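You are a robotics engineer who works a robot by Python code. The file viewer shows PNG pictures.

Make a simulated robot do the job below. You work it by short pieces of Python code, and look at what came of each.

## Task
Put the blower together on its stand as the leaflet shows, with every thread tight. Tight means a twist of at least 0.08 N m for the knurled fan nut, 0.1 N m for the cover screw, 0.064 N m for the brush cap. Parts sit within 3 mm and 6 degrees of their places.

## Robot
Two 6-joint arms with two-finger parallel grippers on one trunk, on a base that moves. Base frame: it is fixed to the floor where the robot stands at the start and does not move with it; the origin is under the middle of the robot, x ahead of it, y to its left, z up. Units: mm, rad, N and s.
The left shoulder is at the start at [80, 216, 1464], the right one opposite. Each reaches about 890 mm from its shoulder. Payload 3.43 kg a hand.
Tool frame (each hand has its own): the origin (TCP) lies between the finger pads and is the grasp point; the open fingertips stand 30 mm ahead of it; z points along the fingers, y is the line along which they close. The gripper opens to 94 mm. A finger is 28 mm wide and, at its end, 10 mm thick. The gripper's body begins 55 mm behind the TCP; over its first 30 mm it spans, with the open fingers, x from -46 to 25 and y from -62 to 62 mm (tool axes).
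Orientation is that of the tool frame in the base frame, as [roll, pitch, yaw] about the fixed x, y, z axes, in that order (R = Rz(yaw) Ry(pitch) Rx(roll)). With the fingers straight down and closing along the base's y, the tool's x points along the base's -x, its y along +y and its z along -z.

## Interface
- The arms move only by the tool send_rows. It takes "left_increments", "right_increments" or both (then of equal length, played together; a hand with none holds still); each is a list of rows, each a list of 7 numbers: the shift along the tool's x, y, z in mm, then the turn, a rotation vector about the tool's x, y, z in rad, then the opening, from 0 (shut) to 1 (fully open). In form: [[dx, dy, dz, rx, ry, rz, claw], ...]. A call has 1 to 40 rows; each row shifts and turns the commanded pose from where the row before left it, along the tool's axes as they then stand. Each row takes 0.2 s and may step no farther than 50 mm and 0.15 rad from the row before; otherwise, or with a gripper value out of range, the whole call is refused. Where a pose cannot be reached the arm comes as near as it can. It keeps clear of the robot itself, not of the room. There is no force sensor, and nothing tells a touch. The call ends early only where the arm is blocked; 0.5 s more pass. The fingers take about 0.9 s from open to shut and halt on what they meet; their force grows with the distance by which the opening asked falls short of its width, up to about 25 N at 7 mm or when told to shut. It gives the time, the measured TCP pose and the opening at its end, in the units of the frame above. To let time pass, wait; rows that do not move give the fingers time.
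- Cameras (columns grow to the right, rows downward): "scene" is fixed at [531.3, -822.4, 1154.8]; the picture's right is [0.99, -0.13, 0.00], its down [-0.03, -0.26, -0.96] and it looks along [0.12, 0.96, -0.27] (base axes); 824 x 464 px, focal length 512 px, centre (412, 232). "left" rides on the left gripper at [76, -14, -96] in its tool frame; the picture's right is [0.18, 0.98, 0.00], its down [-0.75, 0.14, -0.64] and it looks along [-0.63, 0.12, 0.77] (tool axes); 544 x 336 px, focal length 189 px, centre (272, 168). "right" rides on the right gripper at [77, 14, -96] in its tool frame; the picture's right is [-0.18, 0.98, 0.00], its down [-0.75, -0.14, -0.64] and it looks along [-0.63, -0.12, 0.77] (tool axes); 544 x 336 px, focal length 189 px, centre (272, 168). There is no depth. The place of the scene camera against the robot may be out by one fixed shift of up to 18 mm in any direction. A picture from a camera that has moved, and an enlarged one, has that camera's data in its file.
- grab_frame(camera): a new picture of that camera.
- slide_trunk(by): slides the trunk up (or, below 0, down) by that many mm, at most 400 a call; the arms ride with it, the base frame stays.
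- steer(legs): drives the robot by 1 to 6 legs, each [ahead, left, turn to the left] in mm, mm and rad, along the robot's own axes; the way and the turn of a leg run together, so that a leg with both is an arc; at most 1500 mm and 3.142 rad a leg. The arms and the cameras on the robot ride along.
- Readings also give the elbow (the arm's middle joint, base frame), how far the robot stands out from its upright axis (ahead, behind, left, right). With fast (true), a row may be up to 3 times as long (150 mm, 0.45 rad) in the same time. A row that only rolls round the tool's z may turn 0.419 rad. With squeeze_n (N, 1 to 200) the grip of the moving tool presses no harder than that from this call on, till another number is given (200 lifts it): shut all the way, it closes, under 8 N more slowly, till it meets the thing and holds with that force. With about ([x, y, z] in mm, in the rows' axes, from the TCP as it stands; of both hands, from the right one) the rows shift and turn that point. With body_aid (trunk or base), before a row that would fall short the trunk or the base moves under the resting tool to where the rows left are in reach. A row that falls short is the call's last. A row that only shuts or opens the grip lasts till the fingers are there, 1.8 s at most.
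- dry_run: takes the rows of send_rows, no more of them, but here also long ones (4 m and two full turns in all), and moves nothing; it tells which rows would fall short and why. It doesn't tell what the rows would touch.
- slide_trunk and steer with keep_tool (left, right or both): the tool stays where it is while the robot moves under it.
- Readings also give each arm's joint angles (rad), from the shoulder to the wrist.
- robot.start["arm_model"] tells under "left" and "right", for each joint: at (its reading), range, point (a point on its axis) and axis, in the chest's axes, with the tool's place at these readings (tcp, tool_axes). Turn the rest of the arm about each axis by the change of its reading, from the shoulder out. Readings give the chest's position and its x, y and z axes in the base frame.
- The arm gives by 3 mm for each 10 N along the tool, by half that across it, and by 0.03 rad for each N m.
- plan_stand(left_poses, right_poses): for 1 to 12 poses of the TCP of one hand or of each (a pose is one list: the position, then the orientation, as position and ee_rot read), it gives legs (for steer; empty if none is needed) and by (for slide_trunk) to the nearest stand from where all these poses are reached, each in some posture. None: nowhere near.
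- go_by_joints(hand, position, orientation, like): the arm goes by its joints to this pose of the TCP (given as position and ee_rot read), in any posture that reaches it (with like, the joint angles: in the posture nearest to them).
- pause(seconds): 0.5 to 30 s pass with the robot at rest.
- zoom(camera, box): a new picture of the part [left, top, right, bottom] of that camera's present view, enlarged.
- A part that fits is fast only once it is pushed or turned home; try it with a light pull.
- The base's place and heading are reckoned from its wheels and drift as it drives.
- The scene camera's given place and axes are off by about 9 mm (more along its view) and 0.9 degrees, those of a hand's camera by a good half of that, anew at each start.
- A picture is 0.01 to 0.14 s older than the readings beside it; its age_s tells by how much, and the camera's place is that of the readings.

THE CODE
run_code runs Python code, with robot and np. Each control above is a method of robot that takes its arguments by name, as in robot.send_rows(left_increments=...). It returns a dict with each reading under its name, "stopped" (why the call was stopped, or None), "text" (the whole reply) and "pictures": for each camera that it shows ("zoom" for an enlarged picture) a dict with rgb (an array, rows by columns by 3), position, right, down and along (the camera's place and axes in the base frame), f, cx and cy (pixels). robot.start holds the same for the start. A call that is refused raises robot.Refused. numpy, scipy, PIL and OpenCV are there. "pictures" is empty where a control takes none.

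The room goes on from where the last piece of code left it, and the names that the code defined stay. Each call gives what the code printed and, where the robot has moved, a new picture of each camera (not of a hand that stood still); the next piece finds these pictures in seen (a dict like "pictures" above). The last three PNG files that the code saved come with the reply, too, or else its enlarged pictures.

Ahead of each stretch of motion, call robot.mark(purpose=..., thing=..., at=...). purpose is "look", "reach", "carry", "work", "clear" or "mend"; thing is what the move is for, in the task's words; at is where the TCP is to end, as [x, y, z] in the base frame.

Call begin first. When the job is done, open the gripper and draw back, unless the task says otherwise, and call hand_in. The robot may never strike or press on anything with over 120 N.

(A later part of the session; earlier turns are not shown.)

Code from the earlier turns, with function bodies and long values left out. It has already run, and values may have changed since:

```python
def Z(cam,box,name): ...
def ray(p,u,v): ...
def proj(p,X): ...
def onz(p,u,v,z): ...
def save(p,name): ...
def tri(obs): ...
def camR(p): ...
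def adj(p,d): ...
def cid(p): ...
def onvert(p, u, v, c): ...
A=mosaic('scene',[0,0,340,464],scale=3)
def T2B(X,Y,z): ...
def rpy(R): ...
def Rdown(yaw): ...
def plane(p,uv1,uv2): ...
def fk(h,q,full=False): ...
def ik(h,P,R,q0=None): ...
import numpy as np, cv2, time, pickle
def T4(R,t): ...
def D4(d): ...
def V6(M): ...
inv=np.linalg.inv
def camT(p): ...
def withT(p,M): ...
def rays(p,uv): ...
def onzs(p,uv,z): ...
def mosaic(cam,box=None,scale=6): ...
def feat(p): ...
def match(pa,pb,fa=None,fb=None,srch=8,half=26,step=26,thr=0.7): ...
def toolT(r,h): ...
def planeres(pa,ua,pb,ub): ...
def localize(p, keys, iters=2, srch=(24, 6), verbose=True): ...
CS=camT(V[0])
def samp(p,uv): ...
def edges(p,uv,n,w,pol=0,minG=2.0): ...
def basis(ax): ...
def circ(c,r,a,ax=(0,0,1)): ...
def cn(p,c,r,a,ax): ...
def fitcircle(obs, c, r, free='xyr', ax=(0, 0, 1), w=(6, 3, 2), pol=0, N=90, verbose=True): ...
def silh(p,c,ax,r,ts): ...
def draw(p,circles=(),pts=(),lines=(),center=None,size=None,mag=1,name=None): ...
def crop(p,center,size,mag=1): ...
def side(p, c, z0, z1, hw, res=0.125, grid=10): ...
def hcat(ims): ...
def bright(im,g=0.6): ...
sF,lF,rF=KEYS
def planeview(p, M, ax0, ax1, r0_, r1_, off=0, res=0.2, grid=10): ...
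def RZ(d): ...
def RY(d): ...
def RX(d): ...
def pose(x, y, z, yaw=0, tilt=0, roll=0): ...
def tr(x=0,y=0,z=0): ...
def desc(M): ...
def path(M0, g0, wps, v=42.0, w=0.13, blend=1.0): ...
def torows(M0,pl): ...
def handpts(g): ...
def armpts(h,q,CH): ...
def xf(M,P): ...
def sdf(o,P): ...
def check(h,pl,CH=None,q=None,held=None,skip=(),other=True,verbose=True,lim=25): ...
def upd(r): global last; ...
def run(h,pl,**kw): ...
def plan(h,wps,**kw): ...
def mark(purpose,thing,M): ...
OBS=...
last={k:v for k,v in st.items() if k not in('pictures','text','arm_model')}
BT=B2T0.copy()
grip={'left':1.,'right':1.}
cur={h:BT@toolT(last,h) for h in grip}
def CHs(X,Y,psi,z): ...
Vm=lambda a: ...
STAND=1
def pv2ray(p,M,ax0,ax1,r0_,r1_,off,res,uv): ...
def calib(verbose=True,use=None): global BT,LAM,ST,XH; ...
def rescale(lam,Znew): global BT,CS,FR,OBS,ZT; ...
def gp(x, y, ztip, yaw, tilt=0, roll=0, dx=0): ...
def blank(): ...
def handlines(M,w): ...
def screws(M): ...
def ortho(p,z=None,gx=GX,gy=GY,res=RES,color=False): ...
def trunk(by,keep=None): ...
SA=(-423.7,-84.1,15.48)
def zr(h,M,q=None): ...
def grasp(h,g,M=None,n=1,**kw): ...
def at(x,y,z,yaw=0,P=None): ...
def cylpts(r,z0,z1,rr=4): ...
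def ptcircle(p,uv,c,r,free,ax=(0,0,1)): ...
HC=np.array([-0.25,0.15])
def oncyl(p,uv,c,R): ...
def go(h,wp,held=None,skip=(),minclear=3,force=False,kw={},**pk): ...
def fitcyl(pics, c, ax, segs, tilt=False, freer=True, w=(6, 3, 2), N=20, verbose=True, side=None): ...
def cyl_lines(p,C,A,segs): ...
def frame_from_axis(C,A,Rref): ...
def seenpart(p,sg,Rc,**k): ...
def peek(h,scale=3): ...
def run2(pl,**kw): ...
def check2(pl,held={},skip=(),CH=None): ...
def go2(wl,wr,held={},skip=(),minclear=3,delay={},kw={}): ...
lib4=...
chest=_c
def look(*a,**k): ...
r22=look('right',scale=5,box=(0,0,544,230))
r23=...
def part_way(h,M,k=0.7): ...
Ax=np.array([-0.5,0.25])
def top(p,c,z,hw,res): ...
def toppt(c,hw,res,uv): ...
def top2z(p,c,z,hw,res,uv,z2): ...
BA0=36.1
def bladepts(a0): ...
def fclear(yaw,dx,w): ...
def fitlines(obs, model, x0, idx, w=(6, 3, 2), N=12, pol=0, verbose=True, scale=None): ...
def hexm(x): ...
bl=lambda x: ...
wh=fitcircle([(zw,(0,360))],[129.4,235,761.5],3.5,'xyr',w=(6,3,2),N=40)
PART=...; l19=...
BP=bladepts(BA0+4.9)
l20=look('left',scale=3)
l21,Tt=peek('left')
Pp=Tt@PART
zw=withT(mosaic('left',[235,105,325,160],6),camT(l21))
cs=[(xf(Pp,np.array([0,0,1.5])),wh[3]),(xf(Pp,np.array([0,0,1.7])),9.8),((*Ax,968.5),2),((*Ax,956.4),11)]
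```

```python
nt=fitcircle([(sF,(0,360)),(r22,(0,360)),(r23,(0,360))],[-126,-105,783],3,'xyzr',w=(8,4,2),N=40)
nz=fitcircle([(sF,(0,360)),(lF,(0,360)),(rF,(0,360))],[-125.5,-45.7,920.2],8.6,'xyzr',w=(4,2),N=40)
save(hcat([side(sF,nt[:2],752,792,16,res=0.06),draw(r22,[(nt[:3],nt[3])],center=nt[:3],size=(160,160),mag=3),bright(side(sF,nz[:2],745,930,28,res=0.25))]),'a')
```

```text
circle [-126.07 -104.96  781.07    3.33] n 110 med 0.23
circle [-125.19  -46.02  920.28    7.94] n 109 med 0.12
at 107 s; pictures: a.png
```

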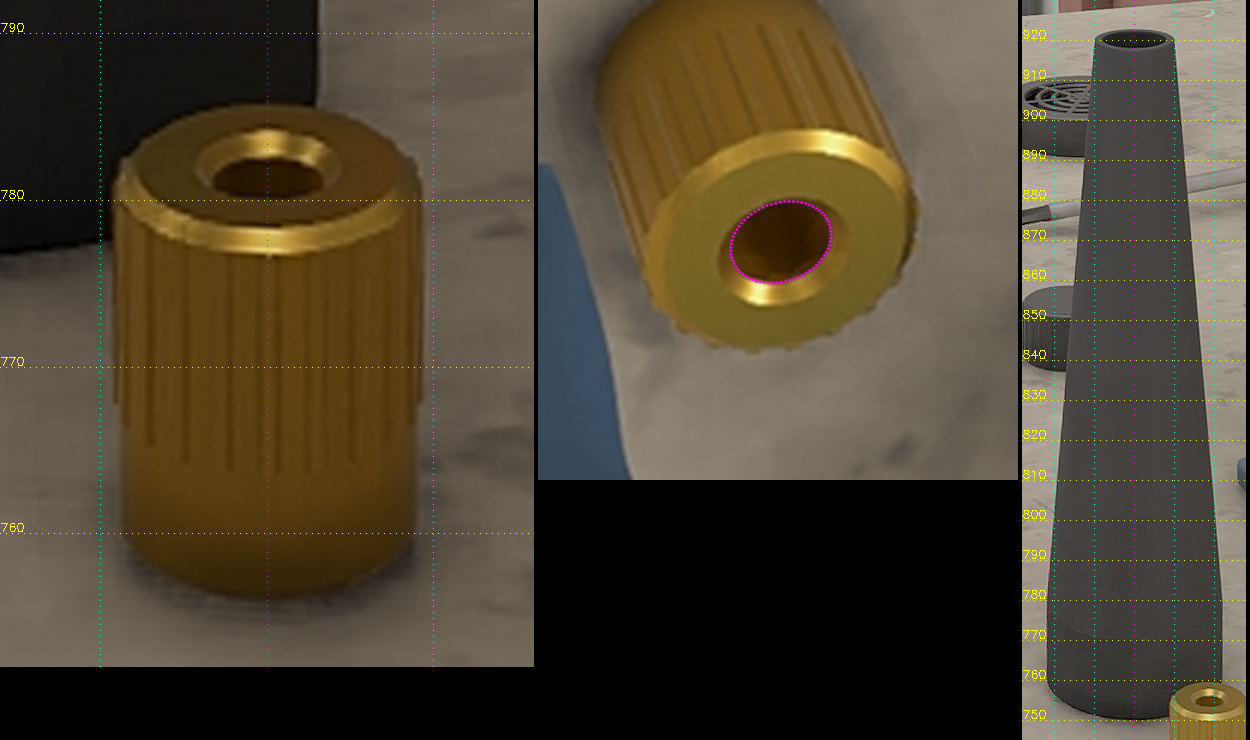

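```python
del OBS['nozzle']
for i,(z0,z1) in enumerate([(760,800),(800,830),(830,855),(855,880),(880,900),(900,920.3)]):
    OBS['noz%d'%i]=('c',nz[0],nz[1],22-max(0,z0-780)*12/140,z0,z1)
lib4=lib4.replace("def handpts(g):","def handpts(g,h=None):").replace("for y in (-14,14): P.append((87,y,-108,21));P.append((55,y,-120,12))","for y in {'left':(-14,),'right':(14,),None:(-14,14)}[h]: P.append((85,y,-110,22));P.append((58,y*.7,-118,13));P.append((42,y*.5,-122,13))").replace("for y in (-52,-26,0,26,52):","for y in (-max(37,o+5),-18,0,18,max(37,o+5)):").replace("for x in (-15,15):\n            for z in (-65,-85,-100)","for x in (-16,16):\n            for z in (-65,-85,-100)").replace("else last[h+'_grip_width']/94))","else last[h+'_grip_width']/94,h))")
_c=chest;exec(lib4);chest=_c
NUT=np.array([-126.05,-104.96]);del OBS['nut']
Gn=gp(*NUT,770.6,-60)
mark('clear','washer',at(*Ax,990,-35.4))
run('left',[(cur['left'],0.242)])
mark('reach','knurled fan nut',Gn)
r=go('left',[(at(*Ax,988,-35.4),.242,.6),(pose(-122,-103,1010,-60),.34),(tr(0,0,150)@Gn,.34),(tr(0,0,20)@Gn,.34,.7),(Gn,.34,.3)],skip=('shaft','floor'))
if r:
    l22=look('left',scale=3);print(V6(inv(Gn)@cur['left']))
    save(draw(l22,[(nt[:3],nt[3])],center=nt[:3],size=(300,200),mag=2),'a')
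```

```text
t 108.4 left read p=[ -0.36   0.68 987.8 ] zaxis=[-0.005 -0.001 -1.   ] yaw=-25.03 w 22.3
left rows 16 unreach [] q_end [-1.    0.15  0.    1.05  0.   -1.2  -0.32] maxdq 0.12 
  near {('hand', 'rim'): (9.8, 4), ('hand', 'noz5'): (10.2, 15), ('hand', 'noz3'): (8.7, 13), ('hand', 'noz4'): (10.8, 12), ('hand', 'noz2'): (9.5, 15), ('hand', 'noz1'): (14.9, 13), ('hand', 'noz0'): (13.7, 15), ('hand', 'table'): (9.6, 15), ('hand', 'strip'): (11.3, 15)}
t 111.2 left read p=[-124.28 -103.47  972.01] zaxis=[-0.001 -0.005 -1.   ] yaw=-59.81 w 31.8
localize failed
[-0.  0.  0.  0.  0. -0.]
at 111 s; pictures: scene, left, a.png
```

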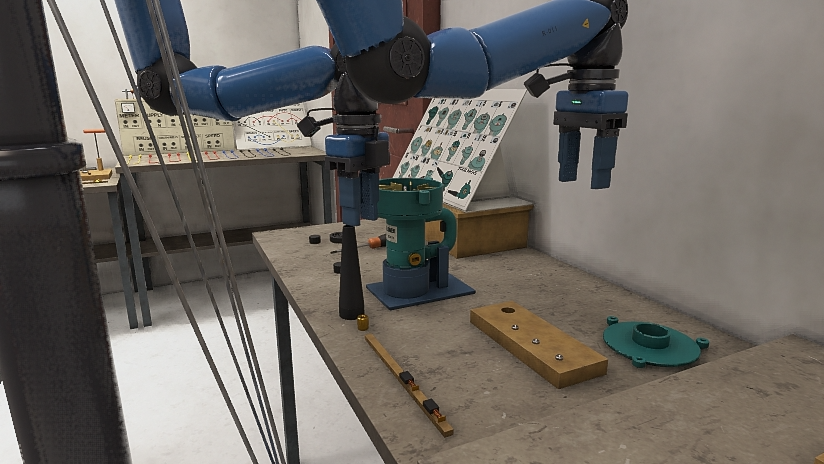

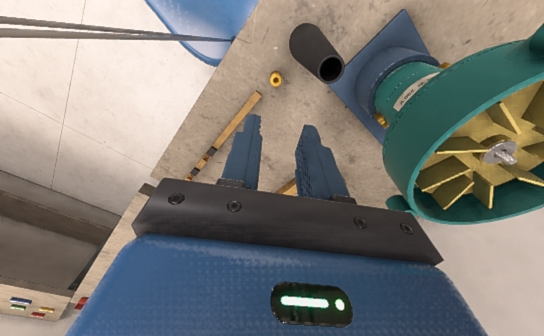

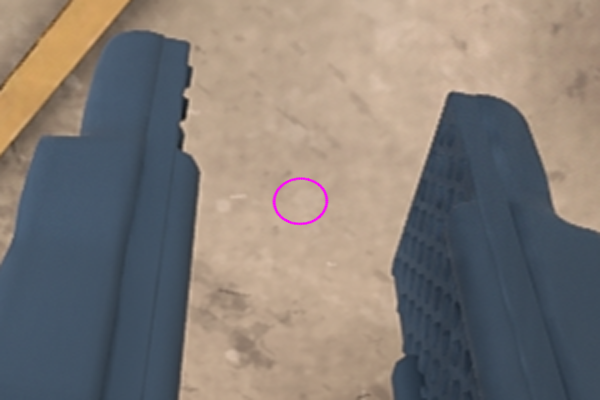

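```python
print(r['text'])
cur['left']=BT@toolT(last,'left')
l22=look('left',scale=3)
pl=plan('left',[(tr(0,0,20)@Gn,.34,.7),(Gn,.34,.3)])
print(robot.dry_run(left_increments=torows(cur['left'],pl))['text'])
```

```text
time_s: 111.2
left_position: [549.1, -43.3, 971.8]
left_ee_rot: [-3.139, 0.004, 2.408]
left_grip_width: 31.8
left_joint angles: [-0.995, 0.044, 0.0, 1.737, 0.003, -1.777, -0.318]
left_elbow: [257.2, 83.6, 1146.7]
left hand out of reach, approached as far as the arm can: row 9 (row 9: the arm would meet the robot's body; short by 26.0 mm and 0.0 rad)
right_position: [878.5, -101.4, 1031.5]
right_ee_rot: [-3.141, 0.006, -2.825]
right_grip_width: 56.4
right_joint angles: [0.244, 0.304, 0.0, 1.587, 0.0, -1.887, 0.021]
right_elbow: [582.9, -206.1, 1173.4]
left joints allow a turn about the tool's z of: [0.0, -3.316]
trunk travel left (down, up): [-839.0, 1.0]
robot x, y, heading: [262.8, -119.9, 0.583]
stands out: [573.0, 400.0, 340.0, 379.0]
chest position: [260.7, -118.5, 1507.2]
chest axes: [[0.8359, 0.5488, -0.0002], [-0.5488, 0.8359, 0.0], [0.0002, 0.0001, 1.0]]
loc n 447 med 0.041 sd [0.02 0.02 0.01]
left seen p=[-124.18 -103.28  970.6 ] zaxis=[-0.    -0.004 -1.   ] yaw=-59.73 diff(tool) [0.12 0.19 1.41] [-0.001  0.    -0.001]
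left hand would fall short: row 1, 2, 3, 4, 5, 6, 7, 8 (row 1: the arm would meet the robot's body; short by 4.0 mm and 0.0 rad; no clear posture reaches the last pose from here; it does with the base -71.0 mm ahead and -71.0 to the left; it does with the tool turned by [-0.175, -0.192, 0.0] rad about the base axes; with body_aid the robot looks for a place from which the rows are in reach)
at 111 s; pictures: scene, a.png
```

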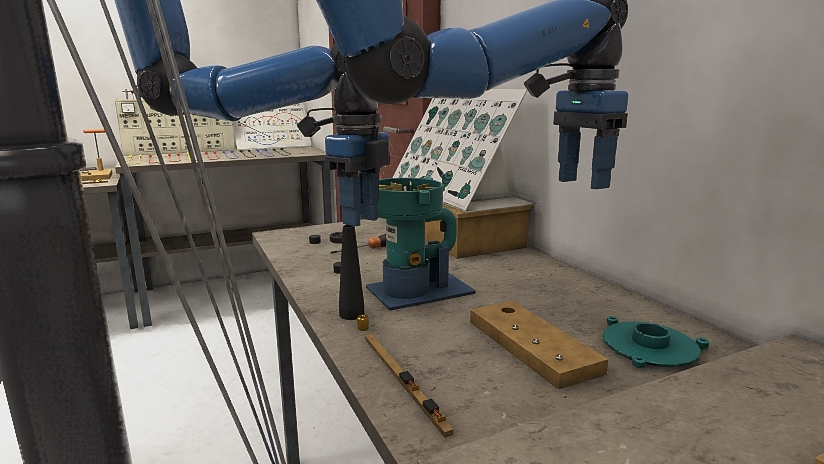

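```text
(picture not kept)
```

```python
calib(verbose=False)
aa=withT(A,inv(ST[0])@CS)
P1=plane(aa,(105,478),(562,1390));P2=plane(aa,(100,248),(578,1390))
STAY=[np.linalg.solve(np.array([P1[0],P2[0]*[1,-1,1],[0,0,1]]),[P1[1],P2[1],z]) for z in (250,750,1150,1500)];print(np.array(STAY))
q=np.array(last['left_joint angles']);p_,R_,J=fk('left',q,True);print(J[[1,3,4,5]]+[0,0,1507])
o=lambda M:list(xf(inv(BT),M[:3,3]))+list(rpy((inv(BT)@M)[:3,:3]))
print(robot.plan_stand(left_poses=[o(Gn),o(tr(0,0,90)@Gn),o(pose(0,0,1025,-35))])['text'])
ll=withT(l22,inv(chest()@tr(0,0,-1507))@camT(l22))
for z in (200,250,300): print(z,[onz(ll,3*u,3*v,z)[:2].round(0) for u,v in [(145,0),(180,40),(212,64),(232,40)]])
save(crop(l22,(600,120),(500,240),2),'a')
```

```text
[[ 289.79     5.036  250.   ]
 [ 168.626  -21.409  750.   ]
 [  71.694  -42.566 1150.   ]
 [ -13.121  -61.077 1500.   ]]
[[  79.712  215.619 1507.2  ]
 [ 108.578  171.213 1146.787]
 [ 166.934   81.321 1131.834]
 [ 281.958  -95.785 1176.89 ]]
legs: [[0.0, -75.0, 0.0], [0.0, 0.0, -0.262]]
by: 0.0
200 [array([-177., -200.]), array([ -49., -266.]), array([  84., -294.]), array([ 133., -178.])]
250 [array([-153., -190.]), array([ -32., -253.]), array([  93., -279.]), array([ 139., -170.])]
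300 [array([-129., -180.]), array([ -15., -239.]), array([ 103., -264.]), array([ 146., -161.])]
at 111 s; pictures: scene, a.png
```

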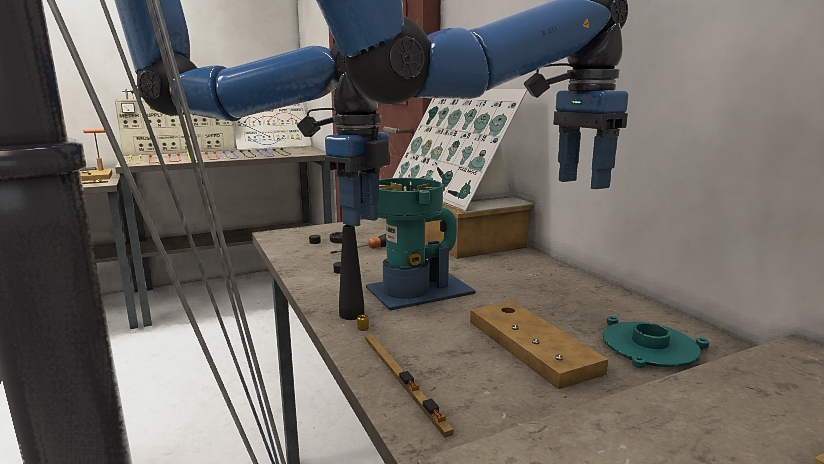

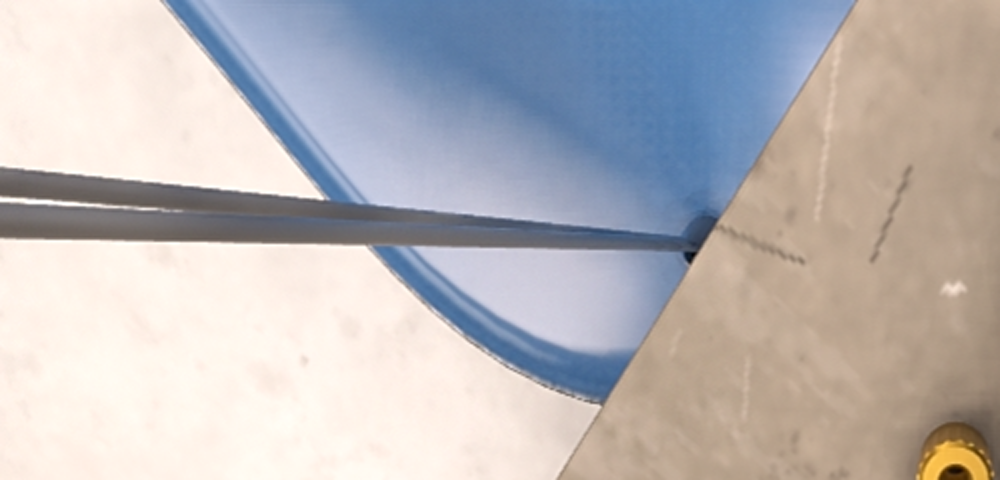

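```python
def drive(X,Y,psi,keep=None):
    global STAND,SA,BT
    D=inv(CHs(*SA,0))@CHs(X,Y,psi,0);ang=np.arctan2(D[1,0],D[0,0])
    leg=np.linalg.solve(Vm(ang),D[:2,3]) if abs(ang)>1e-6 else D[:2,3]
    c0=CHs(*SA,0);od0=last['robot x, y, heading']
    r=robot.steer(legs=[[float(leg[0]),float(leg[1]),float(ang)]],**({'keep_tool':keep} if keep else {}));upd(r)
    od1=last['robot x, y, heading'];print([l for l in r['text'].split('\n') if not l.startswith(('left_','right_','chest','trunk','stands'))])
    Dm=inv(CHs(od0[0],od0[1],np.degrees(od0[2]),0))@CHs(od1[0],od1[1],np.degrees(od1[2]),0)
    c1=c0@Dm;SA=(c1[0,3],c1[1,3],np.degrees(np.arctan2(c1[1,0],c1[0,0])));STAND+=1
    for h in cur:
        if keep not in (h,'both'): cur[h]=c1@inv(c0)@cur[h]
    print('stand',np.round(SA,1))
def restand():
    global SA
    calib(verbose=False);c=BT@T4(np.array(last['chest axes']).T,last['chest position']);SA=(c[0,3],c[1,3],np.degrees(np.arctan2(c[1,0],c[0,0])));print('stand',np.round(SA,1),'scale',round(LAM,5))
def short(r): 
    t=[l for l in r['text'].split('\n') if 'out of reach' in l or 'short' in l or 'blocked' in l]
    return t
def dry(pl):
    n=max(len(v) for v in pl.values())
    if n>40: print('dry: first 40 only')
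    t=robot.dry_run(**{h+'_increments':torows(cur[h],(v+[v[-1]]*(n-len(v)))[:40]) for h,v in pl.items()})['text']
    if 'every row is in reach' not in t or 'short' in t: print('DRY:',t);return False
    return True
def run2(pl,**kw):
    n=max(len(v) for v in pl.values());rows={}
    for h,v in pl.items(): rows[h]=torows(cur[h],v+[v[-1]]*(n-len(v)))
    for i in range(0,n,40):
        r=robot.send_rows(**{h+'_increments':v[i:i+40] for h,v in rows.items()},**kw);upd(r)
        if r['stopped'] or short(r):
            print('ENDED EARLY',r['stopped'],short(r))
            for h in pl: cur[h]=BT@toolT(last,h)
            return None
    for h,v in pl.items():
        cur[h]=v[-1][0].copy();grip[h]=v[-1][1]
        print('t',last['time_s'],h,'read',desc(BT@toolT(last,h)),'w',last[h+'_grip_width'])
    return r
def run(h,pl,**kw): return run2({h:pl},**kw)
def go(h,wp,held=None,skip=(),minclear=3,kw={},**pk):
    pl=plan(h,wp,**pk)
    ok,b,qs=check(h,pl,held=held,skip=skip)
    if ok and min([v[0] for v in b.values()]+[99])>=minclear and dry({h:pl}): return run(h,pl,**kw)
    print('NOT RUN');return None
def go2(wl,wr,held={},skip=(),minclear=3,delay={},kw={}):
    pl={'left':plan('left',wl),'right':plan('right',wr)}
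    for h,k in delay.items(): pl[h]=[(cur[h],grip[h])]*k+pl[h]
    ok,mn=check2(pl,held,skip)
    if ok and mn>=minclear and dry(pl): return run2(pl,**kw)
    print('NOT RUN')
mark('reach','knurled fan nut',Gn)
drive(-450,-150,0.5,keep='both')
l23=look('left',scale=3,srch=(40,8,6));r36=look('right',scale=3,srch=(40,8,6));restand()
pl=plan('left',[(tr(0,0,150)@Gn,.34),(tr(0,0,20)@Gn,.34,.7),(Gn,.34,.3)]);check('left',pl);print(dry({'left':pl}))
```

```text
['time_s: 113.8', 'robot x, y, heading: [254.6, -184.8, 0.324]']
stand [-451.5 -143.3    0.6]
loc n 448 med 0.043 sd [0.02 0.03 0.01]
left seen p=[-124.11 -102.05  971.  ] zaxis=[ 0.002 -0.001 -1.   ] yaw=-59.59 diff(tool) [ 0.98  0.7  -0.4 ] [-0.004  0.001 -0.002]
loc n 940 med 0.038 sd [0.02 0.02 0.01]
right seen p=[ 171.55 -257.84 1031.49] zaxis=[ 0.003  0.002 -1.   ] yaw=0.31 diff(tool) [-1.56  2.17 -1.51] [-0.002 -0.003 -0.005]
stand [-447.6 -152.5    0.7] scale 1.00165
left rows 9 unreach [] q_end [-0.62 -0.08  0.    1.33  0.   -1.25 -0.44] maxdq 0.11 
  near {('hand', 'noz5'): (10.2, 8), ('hand', 'noz3'): (8.7, 6), ('hand', 'noz4'): (10.8, 5), ('hand', 'noz2'): (9.5, 8), ('hand', 'noz1'): (14.9, 6), ('hand', 'noz0'): (13.7, 8), ('hand', 'table'): (9.6, 8), ('hand', 'strip'): (11.3, 8)}
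True
at 114 s; pictures: scene, right, a.png
```

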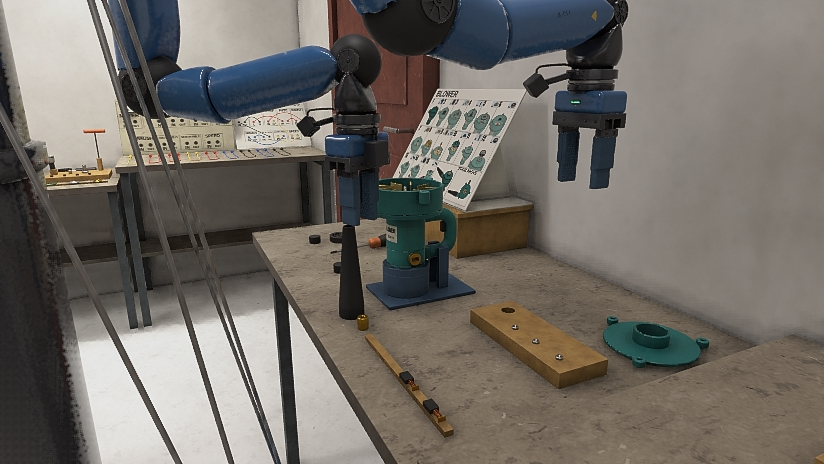

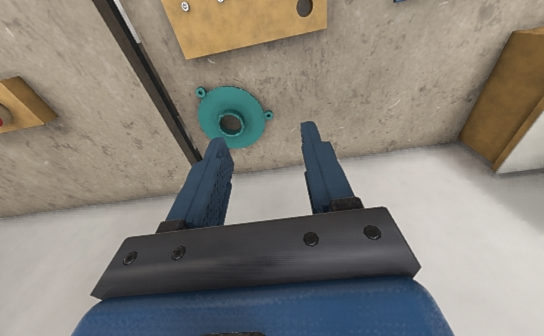

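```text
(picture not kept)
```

```python
r=run('left',pl)
if r:
    l24=look('left',scale=3);print(V6(inv(Gn)@cur['left']))
    save(draw(l24,[(nt[:3],nt[3])],center=nt[:3],size=(300,200),mag=2),'a')
```

```text
t 115.8 left read p=[-125.35 -103.53  800.93] zaxis=[ 0.001 -0.001 -1.   ] yaw=-60.10 w 31.8
loc n 70 med 0.066 sd [0.15 0.16 0.06]
left seen p=[-126.15 -104.06  800.33] zaxis=[ 0.002 -0.001 -1.   ] yaw=-60.08 diff(tool) [0.83 0.36 0.27] [-0.001 -0.001  0.001]
[ 0.827  0.363  0.268 -0.001 -0.001  0.001]
at 116 s; pictures: scene, left, a.png
```

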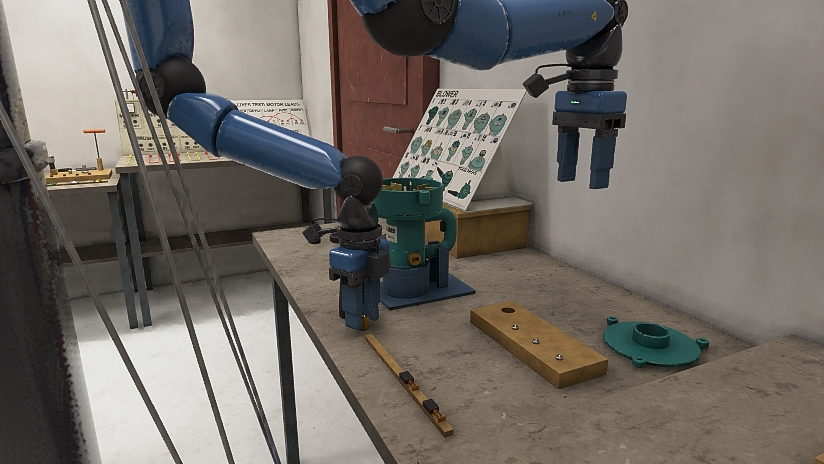

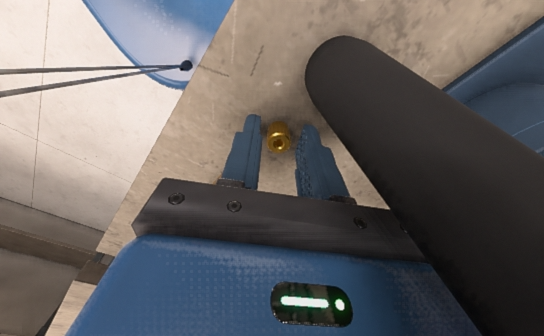

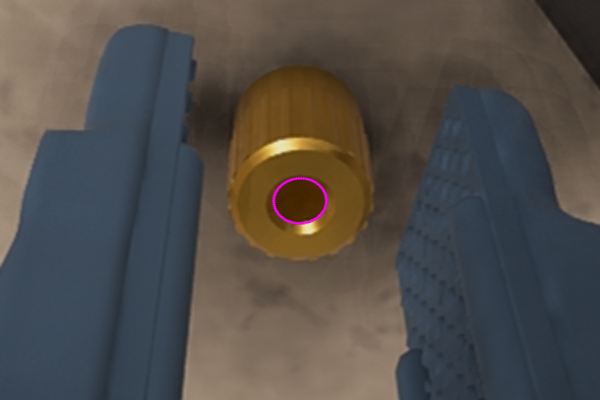

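```python
grasp('left',0.0,part_way('left',Gn),squeeze_n=18)
l25=look('left',scale=3)
zn=withT(mosaic('left',[235,112,325,167],6),camT(l25))
c=fitcircle([(zn,(0,360))],nt[:3],nt[3],'xy',w=(8,4,2),N=40)
PN=inv(cur['left'])@T4(RZ(-60),[c[0],c[1],760]);PART=PN;print(PN[:3,3])
held=xf(PN,cylpts(9,0,22,4))
mark('carry','knurled fan nut',at(*Ax,958.5,150))
wp=[(at(c[0],c[1],800,-60),0,.5),(at(c[0],c[1],935,-60),0),(at(-100,-85,984,-30),0),(at(-50,-42,986,50),0,1.0),(at(*Ax,984,120),0),(at(*Ax,973,150),0)]
if 15<last['left_grip_width']<20:
    r=go('left',wp,held=held,skip=('table',))
    if r:
        l26=look('left',scale=3);Pp=cur['left']@PART;print(Pp[:3,3],Pp[:3,2]);print([l for l in r['text'].split('\n') if 'allow' in l])
        zn=withT(mosaic('left',[235,100,325,160],6),camT(l26));sv=withT(mosaic('scene',[375,160,435,205],6),CS)
        cs=[(xf(Pp,np.array([0,0,21.07])),3.33),(xf(Pp,np.array([0,0,0.])),9),((*Ax,968.5),2),((*Ax,958.2),9.8)]
        save(hcat([draw(zn,cs,mag=1.5),draw(sv,cs,center=(0,0,975),size=200,mag=2.5)]),'a')
```

```text
t 117.2 left read p=[-124.88 -105.68  801.33] zaxis=[-0.001 -0.002 -1.   ] yaw=-60.10 w 16.8
loc n 88 med 0.053 sd [0.05 0.07 0.03]
left seen p=[-125.87 -105.07  800.27] zaxis=[ 0.001 -0.001 -1.   ] yaw=-60.06 diff(tool) [-0.18  0.1   0.33] [-0.001 -0.002  0.001]
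circle [-126.1  -104.97  781.07    3.33] n 38 med 0.31
[ 0.257 -0.171 40.265]
left rows 36 unreach [] q_end [-0.18  0.07  0.    1.84  0.   -1.91  2.79] maxdq 0.14 
  near {('hand', 'strip'): (15.3, 0), ('hand', 'noz0'): (16.3, 0), ('hand', 'noz1'): (17.0, 0), ('hand', 'noz2'): (10.8, 0), ('hand', 'noz3'): (8.8, 0), ('hand', 'noz4'): (10.9, 0), ('hand', 'noz5'): (10.3, 0), ('held', 'strip'): (24.7, 0), ('hand', 'rim'): (21.8, 23), ('held', 'rim'): (12.8, 19), ('held', 'shaft'): (4.0, 35), ('hand', 'shaft'): (15.0, 35)}
t 124.9 left read p=[  -1.11    1.16 1013.01] zaxis=[-0.001  0.001 -1.   ] yaw=150.13 w 16.8
loc n 1437 med 0.03 sd [0.01 0.01 0.  ]
left seen p=[  -1.19    0.94 1013.62] zaxis=[-0.001  0.001 -1.   ] yaw=150.14 diff(tool) [-0.75 -0.4  -0.35] [ 0.001  0.    -0.003]
[ -0.917   1.001 973.356] [-0.001 -0.001  1.   ]
["left joints allow a turn about the tool's z of: [5.76, -0.175]"]
at 125 s; pictures: scene, left, a.png
```

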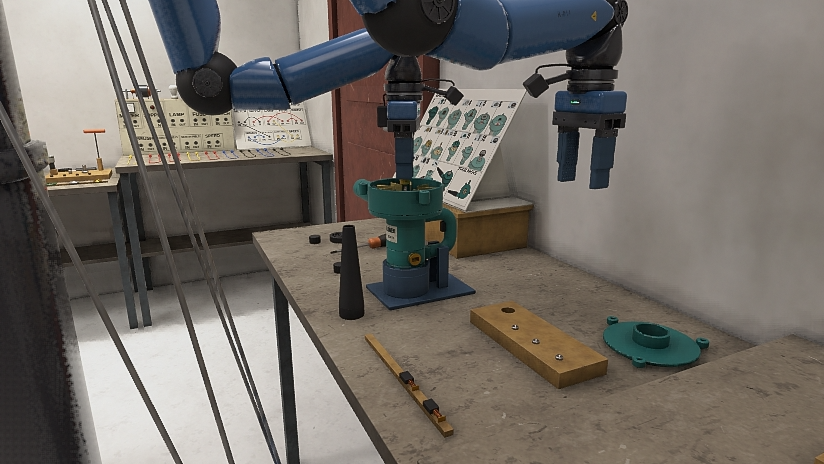

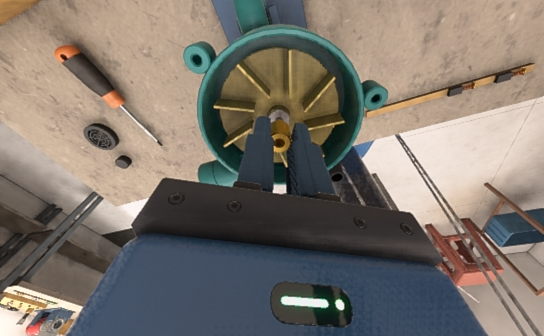

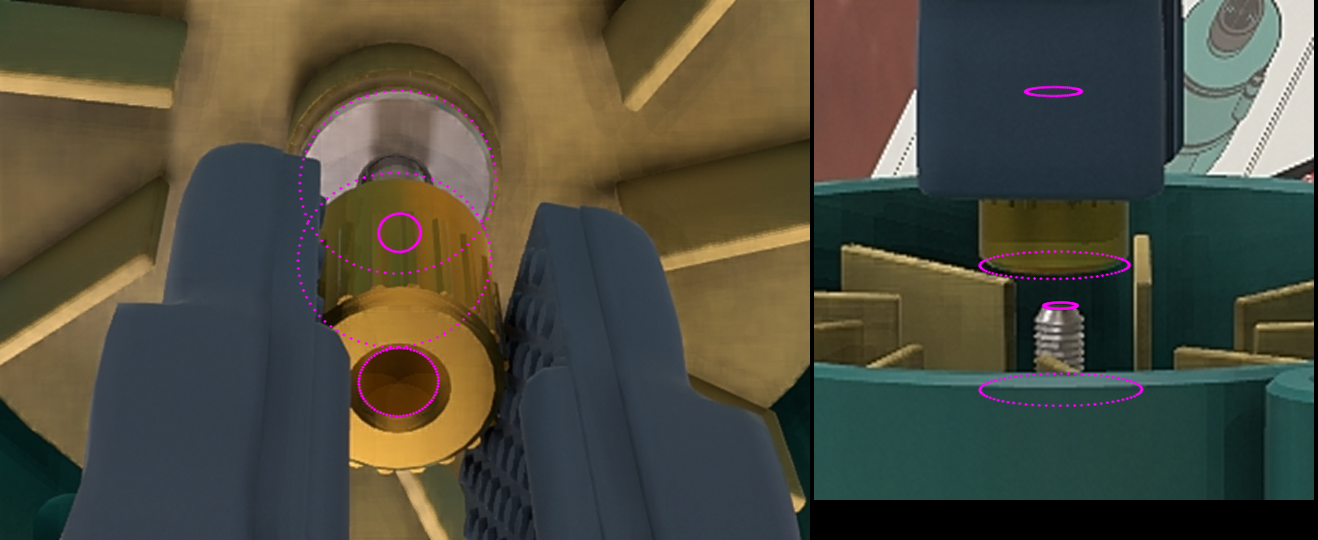

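```python
part_way('left',at(*Ax,973.3,150),0.8)
run('left',plan('left',[(at(*Ax,970.5,150),0,.1),(at(*Ax,963.5,150),0,.08)]))
def nutstate(show=True):
    p,Tt=peek('left');Pp=Tt@PN;print('nut by hand',Pp[:3,3],Pp[:3,2])
    zn=withT(mosaic('left',[235,108,325,163],6),camT(p))
    cs=[(xf(Pp,np.array([0,0,21.07])),3.33),((*Ax,958.2),9.8)]
    save(hcat([draw(zn,cs,mag=1.2),draw(p,pts=[np.r_[Ax+p_,967.1] for p_ in BP[1::9]],center=(0,0,965),size=(400,330),mag=1.2)]),'a')
    return p,Tt
l27,Tt=nutstate()
```

```text
t 125.9 left read p=[  -0.04   -1.71 1006.41] zaxis=[-0.003  0.002 -1.   ] yaw=149.56 w 16.8
loc n 1388 med 0.03 sd [0.01 0.01 0.  ]
left seen p=[  -0.65   -0.76 1004.44] zaxis=[-0.002  0.002 -1.   ] yaw=149.64 diff(tool) [ 0.57  0.8  -0.68] [ 0.001 -0.001  0.005]
nut by hand [ -0.399  -0.675 964.178] [-0.    -0.001  1.   ]
at 126 s; pictures: scene, left, a.png
```

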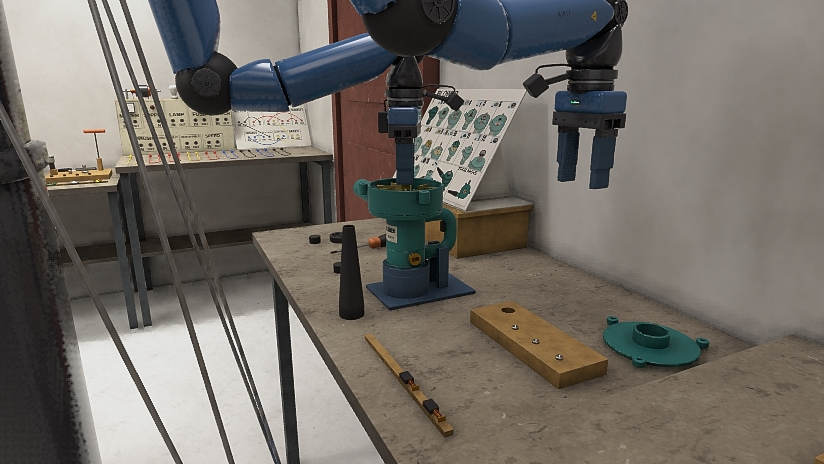

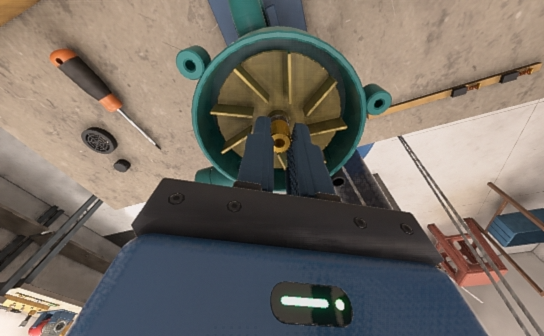

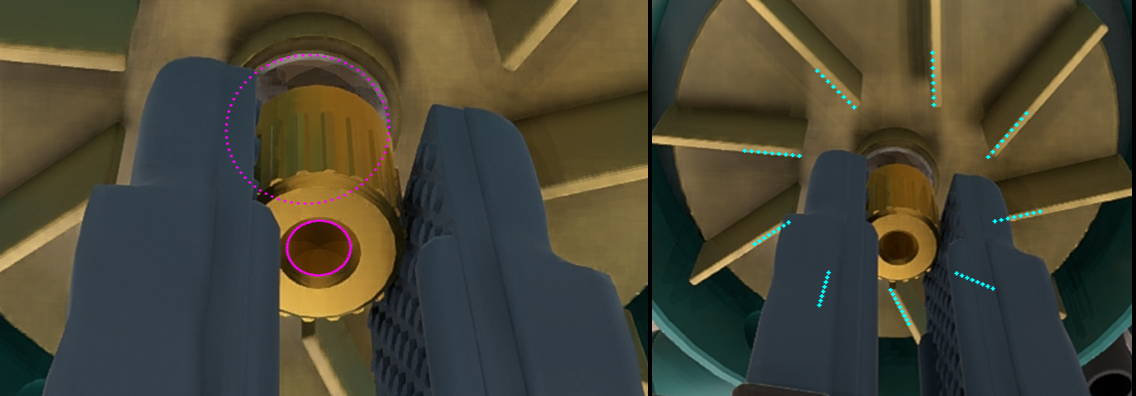

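```python
cur['left']=tr(0,-0.7,0)@cur['left']
run('left',plan('left',[(at(*Ax,961,150),0,.08)]))
l28,Tt=nutstate()
fitcircle([(l28,(-100,60))],[*HC,972.3],63.9,'xy',w=(4,2))
```

```text
t 126.9 left read p=[   0.18   -1.36 1003.41] zaxis=[-0.002  0.    -1.   ] yaw=149.67 w 16.8
loc n 1389 med 0.03 sd [0.01 0.01 0.  ]
left seen p=[  -0.6     0.21 1003.28] zaxis=[-0.    -0.002 -1.   ] yaw=149.67 diff(tool) [ 0.13 -0.06 -2.02] [-0.001  0.002  0.005]
nut by hand [ -0.303   0.169 963.019] [-0.001  0.002  1.   ]
circle [ -0.22   0.01 972.3   63.9 ] n 90 med 0.29
at 127 s; pictures: scene, a.png
```

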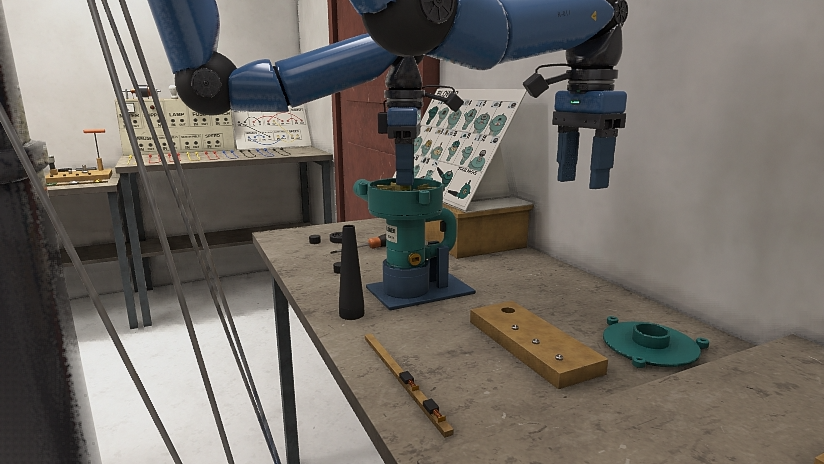

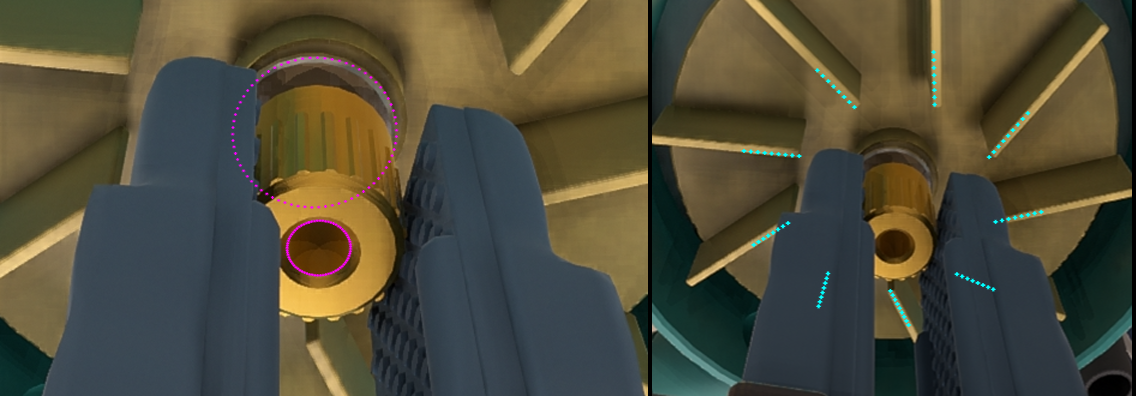

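```python
def rollpl(M,deg,g,vmax=0.36,g1=None):
    a=np.radians(deg);n=max(1,int(np.ceil(abs(a)/vmax))+1)
    w=np.ones(n)
    if n>2: w[0]=w[-1]=0.5
    c=np.cumsum(w)/w.sum()*a
    return [(M@T4(RZ(np.degrees(t)),[0,0,0]),g) for t in c]
mark('work','knurled fan nut',at(*Ax,958.5,150))
r=run('left',rollpl(cur['left'],322,0))
l29,Tt=nutstate()
```

```text
t 130.7 left read p=[   1.14    0.33 1002.51] zaxis=[-0.003  0.    -1.   ] yaw=-172.28 w 16.8
loc n 1090 med 0.034 sd [0.01 0.01 0.  ]
left seen p=[   0.16    0.17 1002.43] zaxis=[-0.005 -0.001 -1.   ] yaw=-172.19 diff(tool) [ 0.89  0.18 -1.17] [-0.001 -0.003  0.002]
nut by hand [  0.207   0.342 962.165] [ 0.003 -0.     1.   ]
at 131 s; pictures: scene, left, a.png
```

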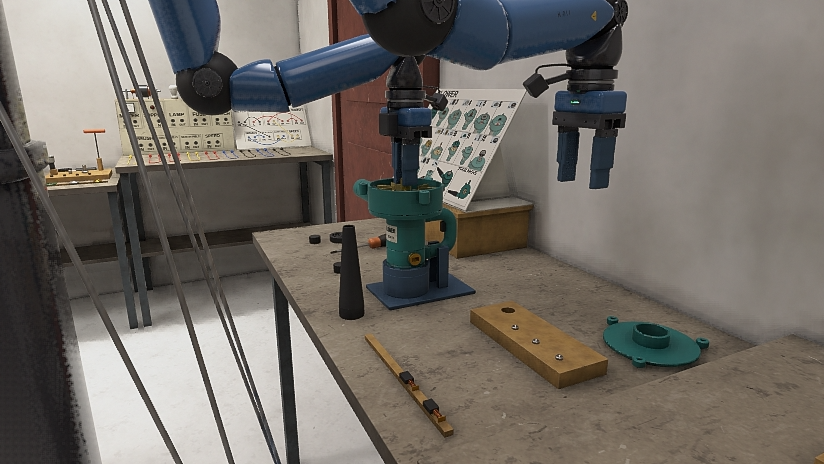

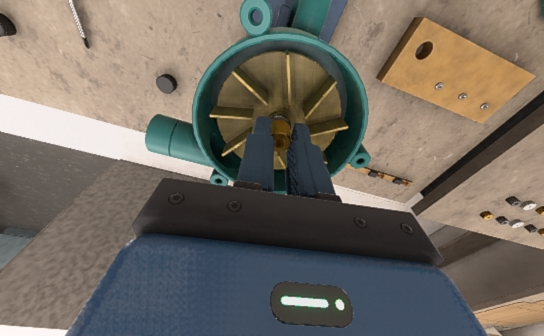

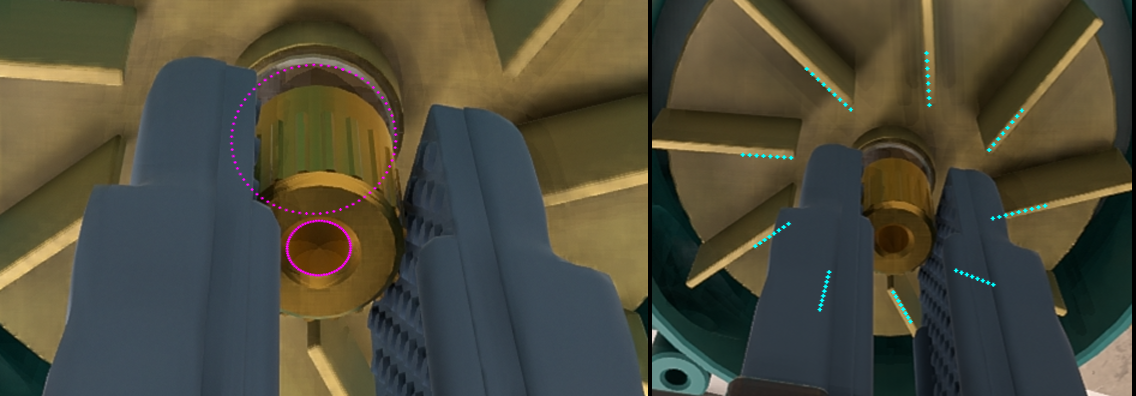

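```python
def stroke(h,back,fwd,gopen,vback=0.41,vf=0.38,**kw):
    M=cur[h];pl=[(M,gopen)] if grip[h]==0 else []
    pl+=rollpl(M,-back,gopen,vback);M=pl[-1][0];pl+=[(M,0.0)]+rollpl(M,fwd,0.0,vf)
    return run(h,pl,**kw)
def nuttop():
    sv=withT(mosaic('scene',[385,160,425,200],6),CS);return side(sv,Ax,962,992,18,res=0.08,grid=5)
for k in range(3):
    r=stroke('left',326 if k==0 else 328,328,0.28)
    if not r: break
l30,Tt=nutstate()
save(nuttop(),'b')
```

```text
t 140.1 left read p=[  -0.98    0.91 1001.91] zaxis=[-0.003 -0.001 -1.   ] yaw=-173.94 w 16.9
t 148.8 left read p=[  -0.41    0.72 1002.51] zaxis=[-0.002  0.002 -1.   ] yaw=-174.40 w 16.9
t 157.5 left read p=[   0.32    0.07 1002.21] zaxis=[-0.006  0.004 -1.   ] yaw=-174.23 w 17.0
loc n 1108 med 0.03 sd [0.01 0.01 0.  ]
left seen p=[  -0.58   -0.5  1002.02] zaxis=[-0.005  0.004 -1.   ] yaw=-174.34 diff(tool) [ 0.08  0.74 -0.76] [ 0.004 -0.003  0.005]
nut by hand [ -0.557  -0.136 961.76 ] [ 0.004 -0.005  1.   ]
at 157 s; pictures: scene, a.png, b.png
```

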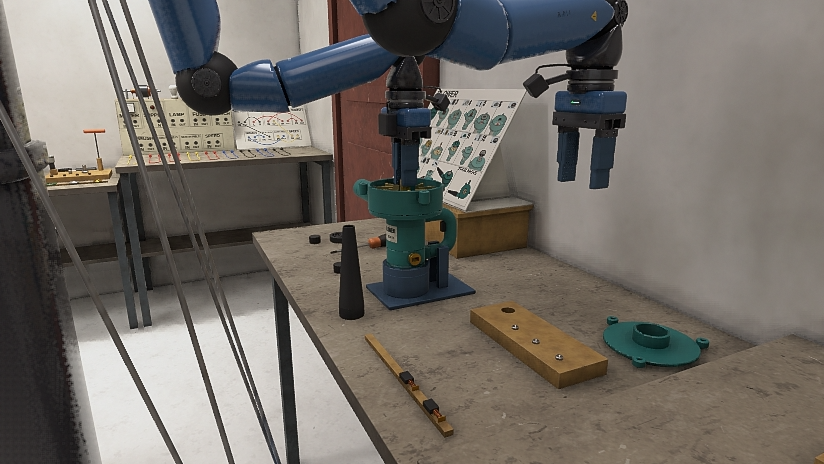

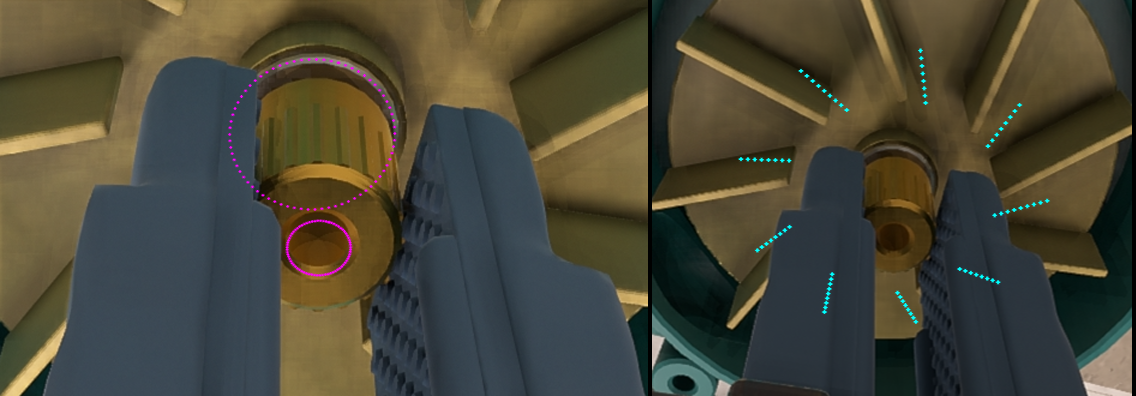

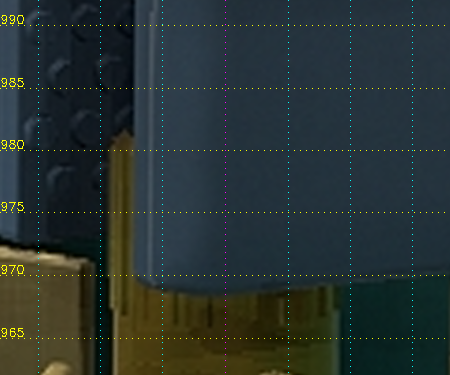

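```python
zn=withT(mosaic('left',[235,108,325,163],6),camT(l30))
c=xf(Tt@PN,np.zeros(3))
k=fitcircle([(zn,(0,360))],[c[0],c[1],981.2],3.33,'z',w=(8,4,2),N=40)
q=crop(zn,(0,0,962),(200,170),5)
save(hcat([bright(q['rgb']),bright(draw(q,[((c[0],c[1],k[2]-21.07+1),9),((c[0],c[1],958.4),9.3),((c[0],c[1],956.5),10.8)]))]),'a')
```

```text
circle [ -0.56  -0.14 980.96   3.33] n 38 med 0.27
at 157 s; pictures: none, as the robot has not moved
```

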